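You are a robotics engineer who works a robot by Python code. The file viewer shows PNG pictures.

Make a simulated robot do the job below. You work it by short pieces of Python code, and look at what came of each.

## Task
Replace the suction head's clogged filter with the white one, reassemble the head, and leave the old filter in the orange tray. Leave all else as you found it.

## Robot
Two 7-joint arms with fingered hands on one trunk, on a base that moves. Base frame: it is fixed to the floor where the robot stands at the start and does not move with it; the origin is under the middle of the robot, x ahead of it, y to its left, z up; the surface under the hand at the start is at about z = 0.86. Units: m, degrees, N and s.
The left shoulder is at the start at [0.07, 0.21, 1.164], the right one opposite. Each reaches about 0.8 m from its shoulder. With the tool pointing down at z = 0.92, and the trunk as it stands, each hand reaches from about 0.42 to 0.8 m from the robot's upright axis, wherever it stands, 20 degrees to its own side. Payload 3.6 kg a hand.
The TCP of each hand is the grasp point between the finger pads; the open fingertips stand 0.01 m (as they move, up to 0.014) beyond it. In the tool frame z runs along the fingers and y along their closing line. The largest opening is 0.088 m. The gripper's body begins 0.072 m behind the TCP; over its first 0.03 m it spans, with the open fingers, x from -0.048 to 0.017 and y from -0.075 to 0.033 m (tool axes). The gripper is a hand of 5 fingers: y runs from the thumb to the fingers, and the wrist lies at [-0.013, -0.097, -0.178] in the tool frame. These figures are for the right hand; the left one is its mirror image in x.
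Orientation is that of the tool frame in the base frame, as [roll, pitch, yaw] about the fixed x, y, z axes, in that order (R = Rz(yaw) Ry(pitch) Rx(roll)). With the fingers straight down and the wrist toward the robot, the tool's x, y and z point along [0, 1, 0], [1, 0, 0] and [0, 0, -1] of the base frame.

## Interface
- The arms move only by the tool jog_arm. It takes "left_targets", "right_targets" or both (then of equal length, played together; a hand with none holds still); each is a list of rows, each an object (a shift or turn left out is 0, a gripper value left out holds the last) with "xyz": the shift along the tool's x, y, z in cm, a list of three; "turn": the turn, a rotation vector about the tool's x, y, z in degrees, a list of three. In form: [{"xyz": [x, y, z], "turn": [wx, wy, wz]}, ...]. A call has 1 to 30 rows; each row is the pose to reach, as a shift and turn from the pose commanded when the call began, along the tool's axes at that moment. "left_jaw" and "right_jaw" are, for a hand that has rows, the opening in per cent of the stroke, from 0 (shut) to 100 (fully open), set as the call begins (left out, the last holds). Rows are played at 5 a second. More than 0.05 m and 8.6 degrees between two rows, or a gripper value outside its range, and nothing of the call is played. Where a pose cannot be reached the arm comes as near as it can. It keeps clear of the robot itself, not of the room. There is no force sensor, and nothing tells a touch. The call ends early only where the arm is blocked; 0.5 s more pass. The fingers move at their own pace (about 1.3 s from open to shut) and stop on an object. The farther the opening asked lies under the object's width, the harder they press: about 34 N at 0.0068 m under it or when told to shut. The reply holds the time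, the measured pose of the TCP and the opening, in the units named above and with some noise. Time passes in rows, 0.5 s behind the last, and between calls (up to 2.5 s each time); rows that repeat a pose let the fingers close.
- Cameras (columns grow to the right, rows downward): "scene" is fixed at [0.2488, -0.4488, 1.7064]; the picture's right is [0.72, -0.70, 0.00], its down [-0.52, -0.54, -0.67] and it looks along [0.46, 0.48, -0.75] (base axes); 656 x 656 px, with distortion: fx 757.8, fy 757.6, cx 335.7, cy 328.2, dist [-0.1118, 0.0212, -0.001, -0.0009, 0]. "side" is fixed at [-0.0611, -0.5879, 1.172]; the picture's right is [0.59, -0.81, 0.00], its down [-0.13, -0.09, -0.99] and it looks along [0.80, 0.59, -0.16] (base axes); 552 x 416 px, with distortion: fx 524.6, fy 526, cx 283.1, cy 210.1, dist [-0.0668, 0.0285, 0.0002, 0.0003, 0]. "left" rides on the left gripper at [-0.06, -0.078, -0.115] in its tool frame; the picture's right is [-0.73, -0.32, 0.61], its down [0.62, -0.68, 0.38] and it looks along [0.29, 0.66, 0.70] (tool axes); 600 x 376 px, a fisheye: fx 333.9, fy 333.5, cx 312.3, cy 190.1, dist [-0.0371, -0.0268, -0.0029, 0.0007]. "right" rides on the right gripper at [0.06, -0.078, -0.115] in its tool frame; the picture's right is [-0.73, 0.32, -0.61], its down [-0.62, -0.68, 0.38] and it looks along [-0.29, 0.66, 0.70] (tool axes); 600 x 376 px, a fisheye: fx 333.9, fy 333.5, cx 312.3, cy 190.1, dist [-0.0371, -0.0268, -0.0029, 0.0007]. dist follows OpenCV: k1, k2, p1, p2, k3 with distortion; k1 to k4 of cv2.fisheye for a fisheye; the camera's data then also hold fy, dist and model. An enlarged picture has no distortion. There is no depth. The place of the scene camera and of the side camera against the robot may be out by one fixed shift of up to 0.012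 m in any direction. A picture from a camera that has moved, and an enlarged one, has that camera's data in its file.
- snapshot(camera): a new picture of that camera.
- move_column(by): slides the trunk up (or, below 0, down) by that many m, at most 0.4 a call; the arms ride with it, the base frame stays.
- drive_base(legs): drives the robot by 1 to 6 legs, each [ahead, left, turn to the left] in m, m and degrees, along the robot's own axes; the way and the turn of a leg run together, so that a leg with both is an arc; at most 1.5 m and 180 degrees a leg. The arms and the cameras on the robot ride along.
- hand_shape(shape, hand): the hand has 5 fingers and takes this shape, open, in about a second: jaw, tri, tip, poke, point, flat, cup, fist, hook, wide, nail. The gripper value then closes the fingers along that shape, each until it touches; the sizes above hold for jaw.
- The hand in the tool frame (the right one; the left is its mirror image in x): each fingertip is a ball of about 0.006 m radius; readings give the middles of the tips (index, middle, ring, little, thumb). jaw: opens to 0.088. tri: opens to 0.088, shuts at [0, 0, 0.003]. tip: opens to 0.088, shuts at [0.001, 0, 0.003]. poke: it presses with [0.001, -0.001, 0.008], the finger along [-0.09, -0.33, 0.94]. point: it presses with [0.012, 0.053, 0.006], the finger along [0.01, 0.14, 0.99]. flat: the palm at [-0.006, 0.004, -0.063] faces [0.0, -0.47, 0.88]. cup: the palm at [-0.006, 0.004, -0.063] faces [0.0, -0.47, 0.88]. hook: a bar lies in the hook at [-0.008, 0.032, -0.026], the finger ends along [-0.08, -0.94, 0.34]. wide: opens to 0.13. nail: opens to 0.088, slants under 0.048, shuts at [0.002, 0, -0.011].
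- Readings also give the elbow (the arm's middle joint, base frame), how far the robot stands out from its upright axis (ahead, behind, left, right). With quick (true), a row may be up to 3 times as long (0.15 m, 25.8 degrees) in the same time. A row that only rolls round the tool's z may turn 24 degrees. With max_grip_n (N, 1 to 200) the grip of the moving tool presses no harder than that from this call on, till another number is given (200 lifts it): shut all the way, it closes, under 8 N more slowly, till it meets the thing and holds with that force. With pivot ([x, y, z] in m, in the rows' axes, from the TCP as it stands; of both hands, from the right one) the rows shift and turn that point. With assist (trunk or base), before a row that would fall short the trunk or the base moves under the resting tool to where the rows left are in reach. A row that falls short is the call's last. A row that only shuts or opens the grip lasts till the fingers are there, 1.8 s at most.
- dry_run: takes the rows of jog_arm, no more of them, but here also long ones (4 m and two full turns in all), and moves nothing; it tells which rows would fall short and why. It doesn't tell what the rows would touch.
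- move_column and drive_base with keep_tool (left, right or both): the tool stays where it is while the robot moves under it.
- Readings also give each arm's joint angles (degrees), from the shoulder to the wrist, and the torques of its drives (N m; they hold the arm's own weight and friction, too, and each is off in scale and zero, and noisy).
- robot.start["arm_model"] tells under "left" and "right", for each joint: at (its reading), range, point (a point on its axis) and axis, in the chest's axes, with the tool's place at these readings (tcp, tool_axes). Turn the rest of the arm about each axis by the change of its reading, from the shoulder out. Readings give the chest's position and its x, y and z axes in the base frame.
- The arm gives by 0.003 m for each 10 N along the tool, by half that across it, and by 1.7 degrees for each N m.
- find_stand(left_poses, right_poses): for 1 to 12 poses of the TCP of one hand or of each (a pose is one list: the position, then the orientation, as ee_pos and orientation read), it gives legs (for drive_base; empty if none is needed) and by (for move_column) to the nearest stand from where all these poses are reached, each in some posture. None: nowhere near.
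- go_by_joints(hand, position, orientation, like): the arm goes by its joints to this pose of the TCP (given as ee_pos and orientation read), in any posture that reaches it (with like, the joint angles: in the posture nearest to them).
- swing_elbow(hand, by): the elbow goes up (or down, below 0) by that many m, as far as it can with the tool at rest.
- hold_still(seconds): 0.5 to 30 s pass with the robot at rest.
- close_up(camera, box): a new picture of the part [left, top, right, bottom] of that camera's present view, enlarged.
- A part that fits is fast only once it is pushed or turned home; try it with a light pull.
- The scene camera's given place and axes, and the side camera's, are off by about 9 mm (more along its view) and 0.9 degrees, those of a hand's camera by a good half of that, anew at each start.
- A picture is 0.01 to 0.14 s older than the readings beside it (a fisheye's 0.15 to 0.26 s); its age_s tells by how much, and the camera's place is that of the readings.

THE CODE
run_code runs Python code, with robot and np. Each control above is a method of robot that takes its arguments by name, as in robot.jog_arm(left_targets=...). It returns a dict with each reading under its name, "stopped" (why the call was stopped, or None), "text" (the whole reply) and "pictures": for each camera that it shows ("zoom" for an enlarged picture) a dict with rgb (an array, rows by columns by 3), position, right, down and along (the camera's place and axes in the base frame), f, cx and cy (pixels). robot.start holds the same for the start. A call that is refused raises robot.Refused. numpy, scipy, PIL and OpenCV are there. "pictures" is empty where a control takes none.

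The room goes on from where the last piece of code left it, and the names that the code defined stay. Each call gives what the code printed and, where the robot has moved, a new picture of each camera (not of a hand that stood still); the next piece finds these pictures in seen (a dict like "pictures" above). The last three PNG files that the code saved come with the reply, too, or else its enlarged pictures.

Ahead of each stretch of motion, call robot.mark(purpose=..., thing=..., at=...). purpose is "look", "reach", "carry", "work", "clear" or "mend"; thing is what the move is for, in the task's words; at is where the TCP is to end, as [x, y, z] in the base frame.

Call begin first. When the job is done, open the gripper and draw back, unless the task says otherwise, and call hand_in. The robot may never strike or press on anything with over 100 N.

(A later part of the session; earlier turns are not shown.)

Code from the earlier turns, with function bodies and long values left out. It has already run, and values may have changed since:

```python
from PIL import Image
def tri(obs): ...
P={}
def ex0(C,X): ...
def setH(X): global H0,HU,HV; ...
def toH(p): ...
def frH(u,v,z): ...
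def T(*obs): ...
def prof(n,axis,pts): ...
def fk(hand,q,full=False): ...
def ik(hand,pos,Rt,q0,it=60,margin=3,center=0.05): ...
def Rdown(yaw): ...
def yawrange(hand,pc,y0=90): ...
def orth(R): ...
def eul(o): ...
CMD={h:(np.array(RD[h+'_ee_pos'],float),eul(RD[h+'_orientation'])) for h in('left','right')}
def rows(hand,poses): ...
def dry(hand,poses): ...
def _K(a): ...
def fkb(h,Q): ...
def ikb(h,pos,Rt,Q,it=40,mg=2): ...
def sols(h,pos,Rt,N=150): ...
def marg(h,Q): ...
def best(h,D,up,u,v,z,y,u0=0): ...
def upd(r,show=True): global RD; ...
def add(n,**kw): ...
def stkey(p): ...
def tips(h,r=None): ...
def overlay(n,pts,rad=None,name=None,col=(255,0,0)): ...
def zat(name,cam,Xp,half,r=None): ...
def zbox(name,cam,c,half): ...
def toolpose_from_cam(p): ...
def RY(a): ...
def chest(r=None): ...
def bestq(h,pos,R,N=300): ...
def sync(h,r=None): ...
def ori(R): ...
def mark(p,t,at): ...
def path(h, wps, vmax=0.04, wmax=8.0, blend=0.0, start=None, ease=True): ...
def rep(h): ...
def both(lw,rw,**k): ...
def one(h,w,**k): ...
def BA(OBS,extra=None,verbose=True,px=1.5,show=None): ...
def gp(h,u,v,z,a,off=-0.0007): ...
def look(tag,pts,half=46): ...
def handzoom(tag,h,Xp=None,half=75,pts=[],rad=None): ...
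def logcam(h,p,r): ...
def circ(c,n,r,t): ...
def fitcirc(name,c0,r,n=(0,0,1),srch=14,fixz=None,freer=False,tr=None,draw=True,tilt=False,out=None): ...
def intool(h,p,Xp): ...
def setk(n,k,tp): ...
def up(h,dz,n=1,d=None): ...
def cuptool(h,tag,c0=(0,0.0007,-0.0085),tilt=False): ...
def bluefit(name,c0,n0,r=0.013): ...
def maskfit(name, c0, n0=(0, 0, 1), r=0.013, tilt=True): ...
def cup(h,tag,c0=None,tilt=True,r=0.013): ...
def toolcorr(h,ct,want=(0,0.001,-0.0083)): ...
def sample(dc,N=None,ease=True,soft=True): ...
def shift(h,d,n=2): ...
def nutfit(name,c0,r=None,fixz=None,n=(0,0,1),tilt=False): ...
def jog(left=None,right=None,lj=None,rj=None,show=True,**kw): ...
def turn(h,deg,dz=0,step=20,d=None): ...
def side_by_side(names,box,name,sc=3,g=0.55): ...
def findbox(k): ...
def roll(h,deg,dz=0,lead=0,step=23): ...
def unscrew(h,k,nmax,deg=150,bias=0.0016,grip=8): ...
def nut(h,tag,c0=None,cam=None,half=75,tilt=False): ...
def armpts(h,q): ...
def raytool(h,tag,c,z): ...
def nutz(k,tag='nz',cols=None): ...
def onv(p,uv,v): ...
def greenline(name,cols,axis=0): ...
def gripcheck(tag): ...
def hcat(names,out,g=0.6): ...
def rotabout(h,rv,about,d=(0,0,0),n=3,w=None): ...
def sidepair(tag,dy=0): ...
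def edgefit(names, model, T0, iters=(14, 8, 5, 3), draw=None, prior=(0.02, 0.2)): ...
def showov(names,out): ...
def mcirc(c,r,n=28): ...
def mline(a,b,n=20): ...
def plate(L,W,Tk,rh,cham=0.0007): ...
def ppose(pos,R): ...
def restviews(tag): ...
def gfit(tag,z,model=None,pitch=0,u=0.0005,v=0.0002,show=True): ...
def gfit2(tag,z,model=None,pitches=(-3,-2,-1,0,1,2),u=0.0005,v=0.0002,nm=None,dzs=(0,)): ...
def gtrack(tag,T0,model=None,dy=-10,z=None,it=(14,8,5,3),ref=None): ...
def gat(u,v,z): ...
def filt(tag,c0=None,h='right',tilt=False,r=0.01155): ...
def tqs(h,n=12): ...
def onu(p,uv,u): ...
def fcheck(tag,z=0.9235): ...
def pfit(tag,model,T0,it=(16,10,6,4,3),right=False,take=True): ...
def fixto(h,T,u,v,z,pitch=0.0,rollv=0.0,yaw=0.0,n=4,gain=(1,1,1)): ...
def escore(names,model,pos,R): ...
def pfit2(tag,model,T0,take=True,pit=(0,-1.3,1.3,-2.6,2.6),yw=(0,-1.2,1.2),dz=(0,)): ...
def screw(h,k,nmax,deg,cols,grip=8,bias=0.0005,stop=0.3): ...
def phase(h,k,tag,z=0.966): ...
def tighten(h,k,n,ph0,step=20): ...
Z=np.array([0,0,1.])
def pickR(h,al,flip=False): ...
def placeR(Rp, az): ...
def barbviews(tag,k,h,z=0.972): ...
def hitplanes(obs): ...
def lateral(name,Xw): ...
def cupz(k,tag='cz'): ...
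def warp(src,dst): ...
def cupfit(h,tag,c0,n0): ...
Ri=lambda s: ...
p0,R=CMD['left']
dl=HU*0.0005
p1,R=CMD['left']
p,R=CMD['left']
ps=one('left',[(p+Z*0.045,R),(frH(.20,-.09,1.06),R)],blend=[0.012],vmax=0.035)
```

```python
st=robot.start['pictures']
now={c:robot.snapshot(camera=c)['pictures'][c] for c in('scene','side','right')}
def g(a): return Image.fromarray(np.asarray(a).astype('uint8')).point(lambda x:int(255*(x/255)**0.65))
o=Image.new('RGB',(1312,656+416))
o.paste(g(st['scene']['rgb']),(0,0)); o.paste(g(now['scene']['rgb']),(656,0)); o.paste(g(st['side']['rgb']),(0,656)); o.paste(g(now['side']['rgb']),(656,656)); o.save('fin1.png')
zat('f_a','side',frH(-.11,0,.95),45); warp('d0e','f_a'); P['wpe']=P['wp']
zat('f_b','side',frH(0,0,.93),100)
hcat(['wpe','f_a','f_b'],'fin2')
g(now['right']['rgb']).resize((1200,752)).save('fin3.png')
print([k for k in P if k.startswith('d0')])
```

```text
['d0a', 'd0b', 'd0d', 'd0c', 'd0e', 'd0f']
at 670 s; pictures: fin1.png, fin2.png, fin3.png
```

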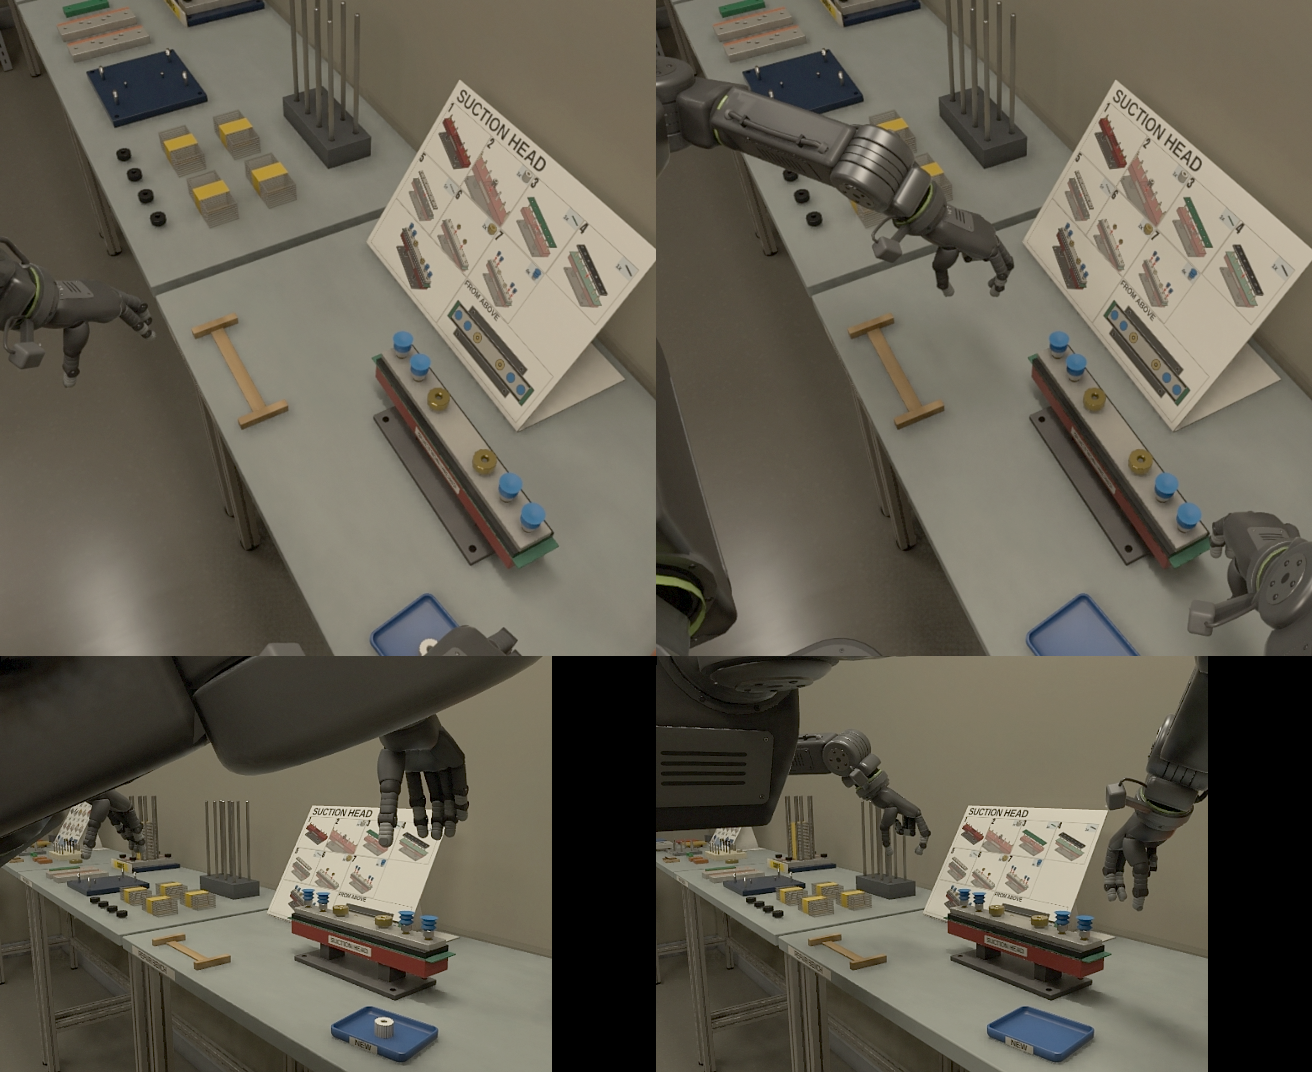

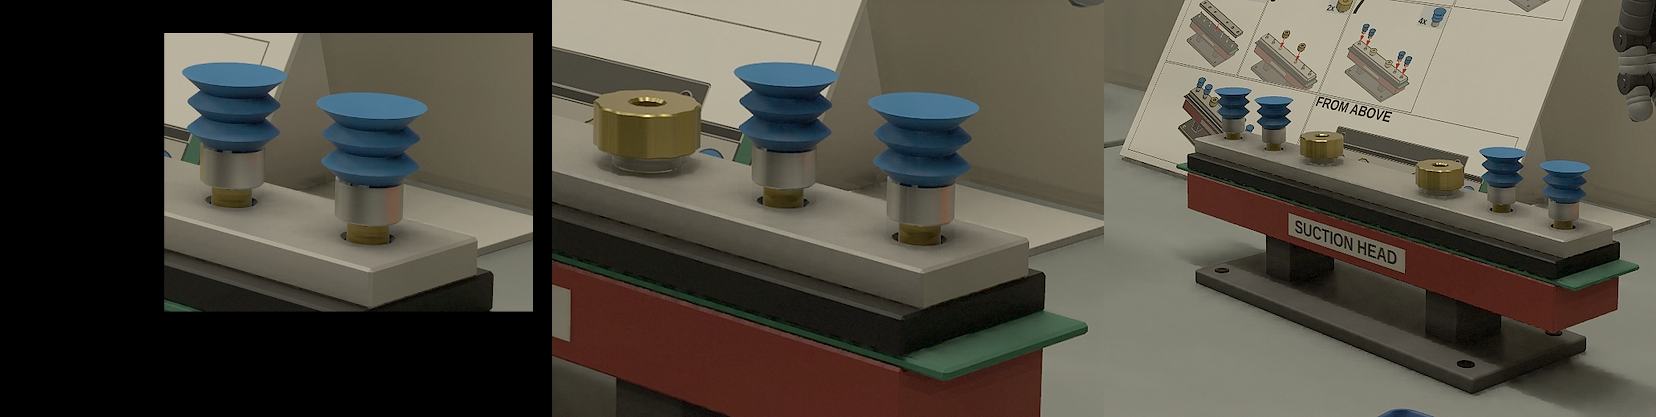

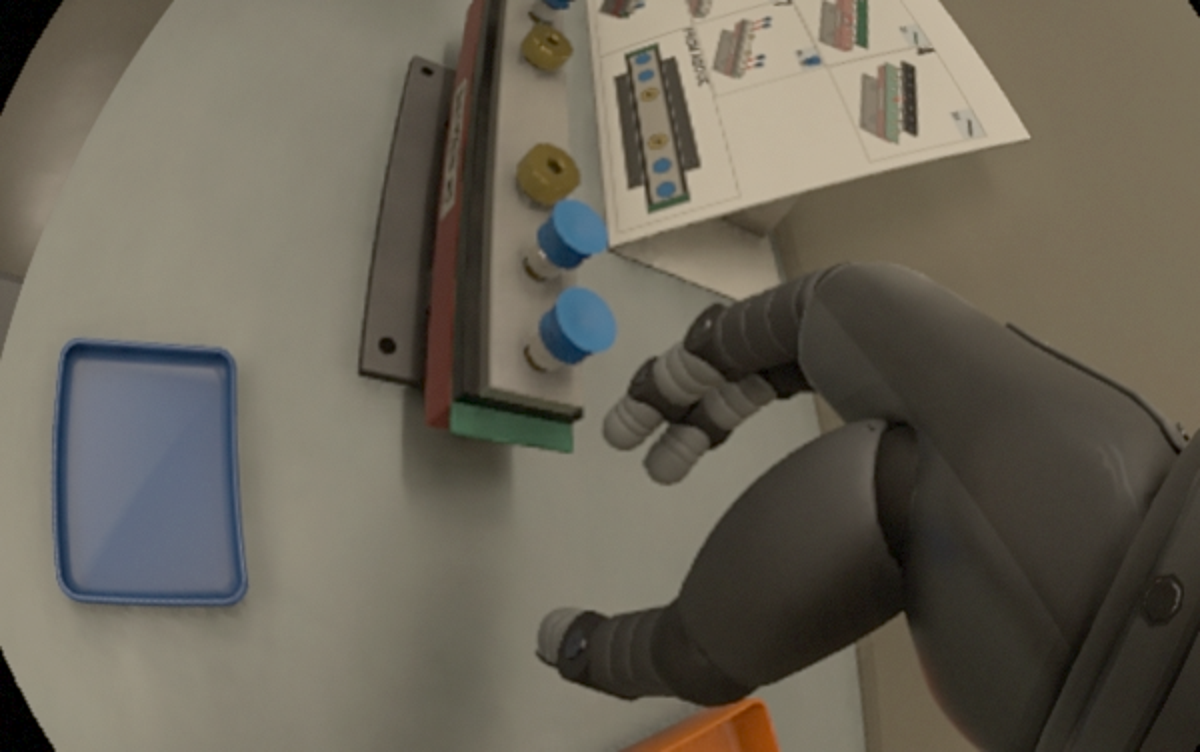

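Request:
hand_in()

```text
Handed in.
```

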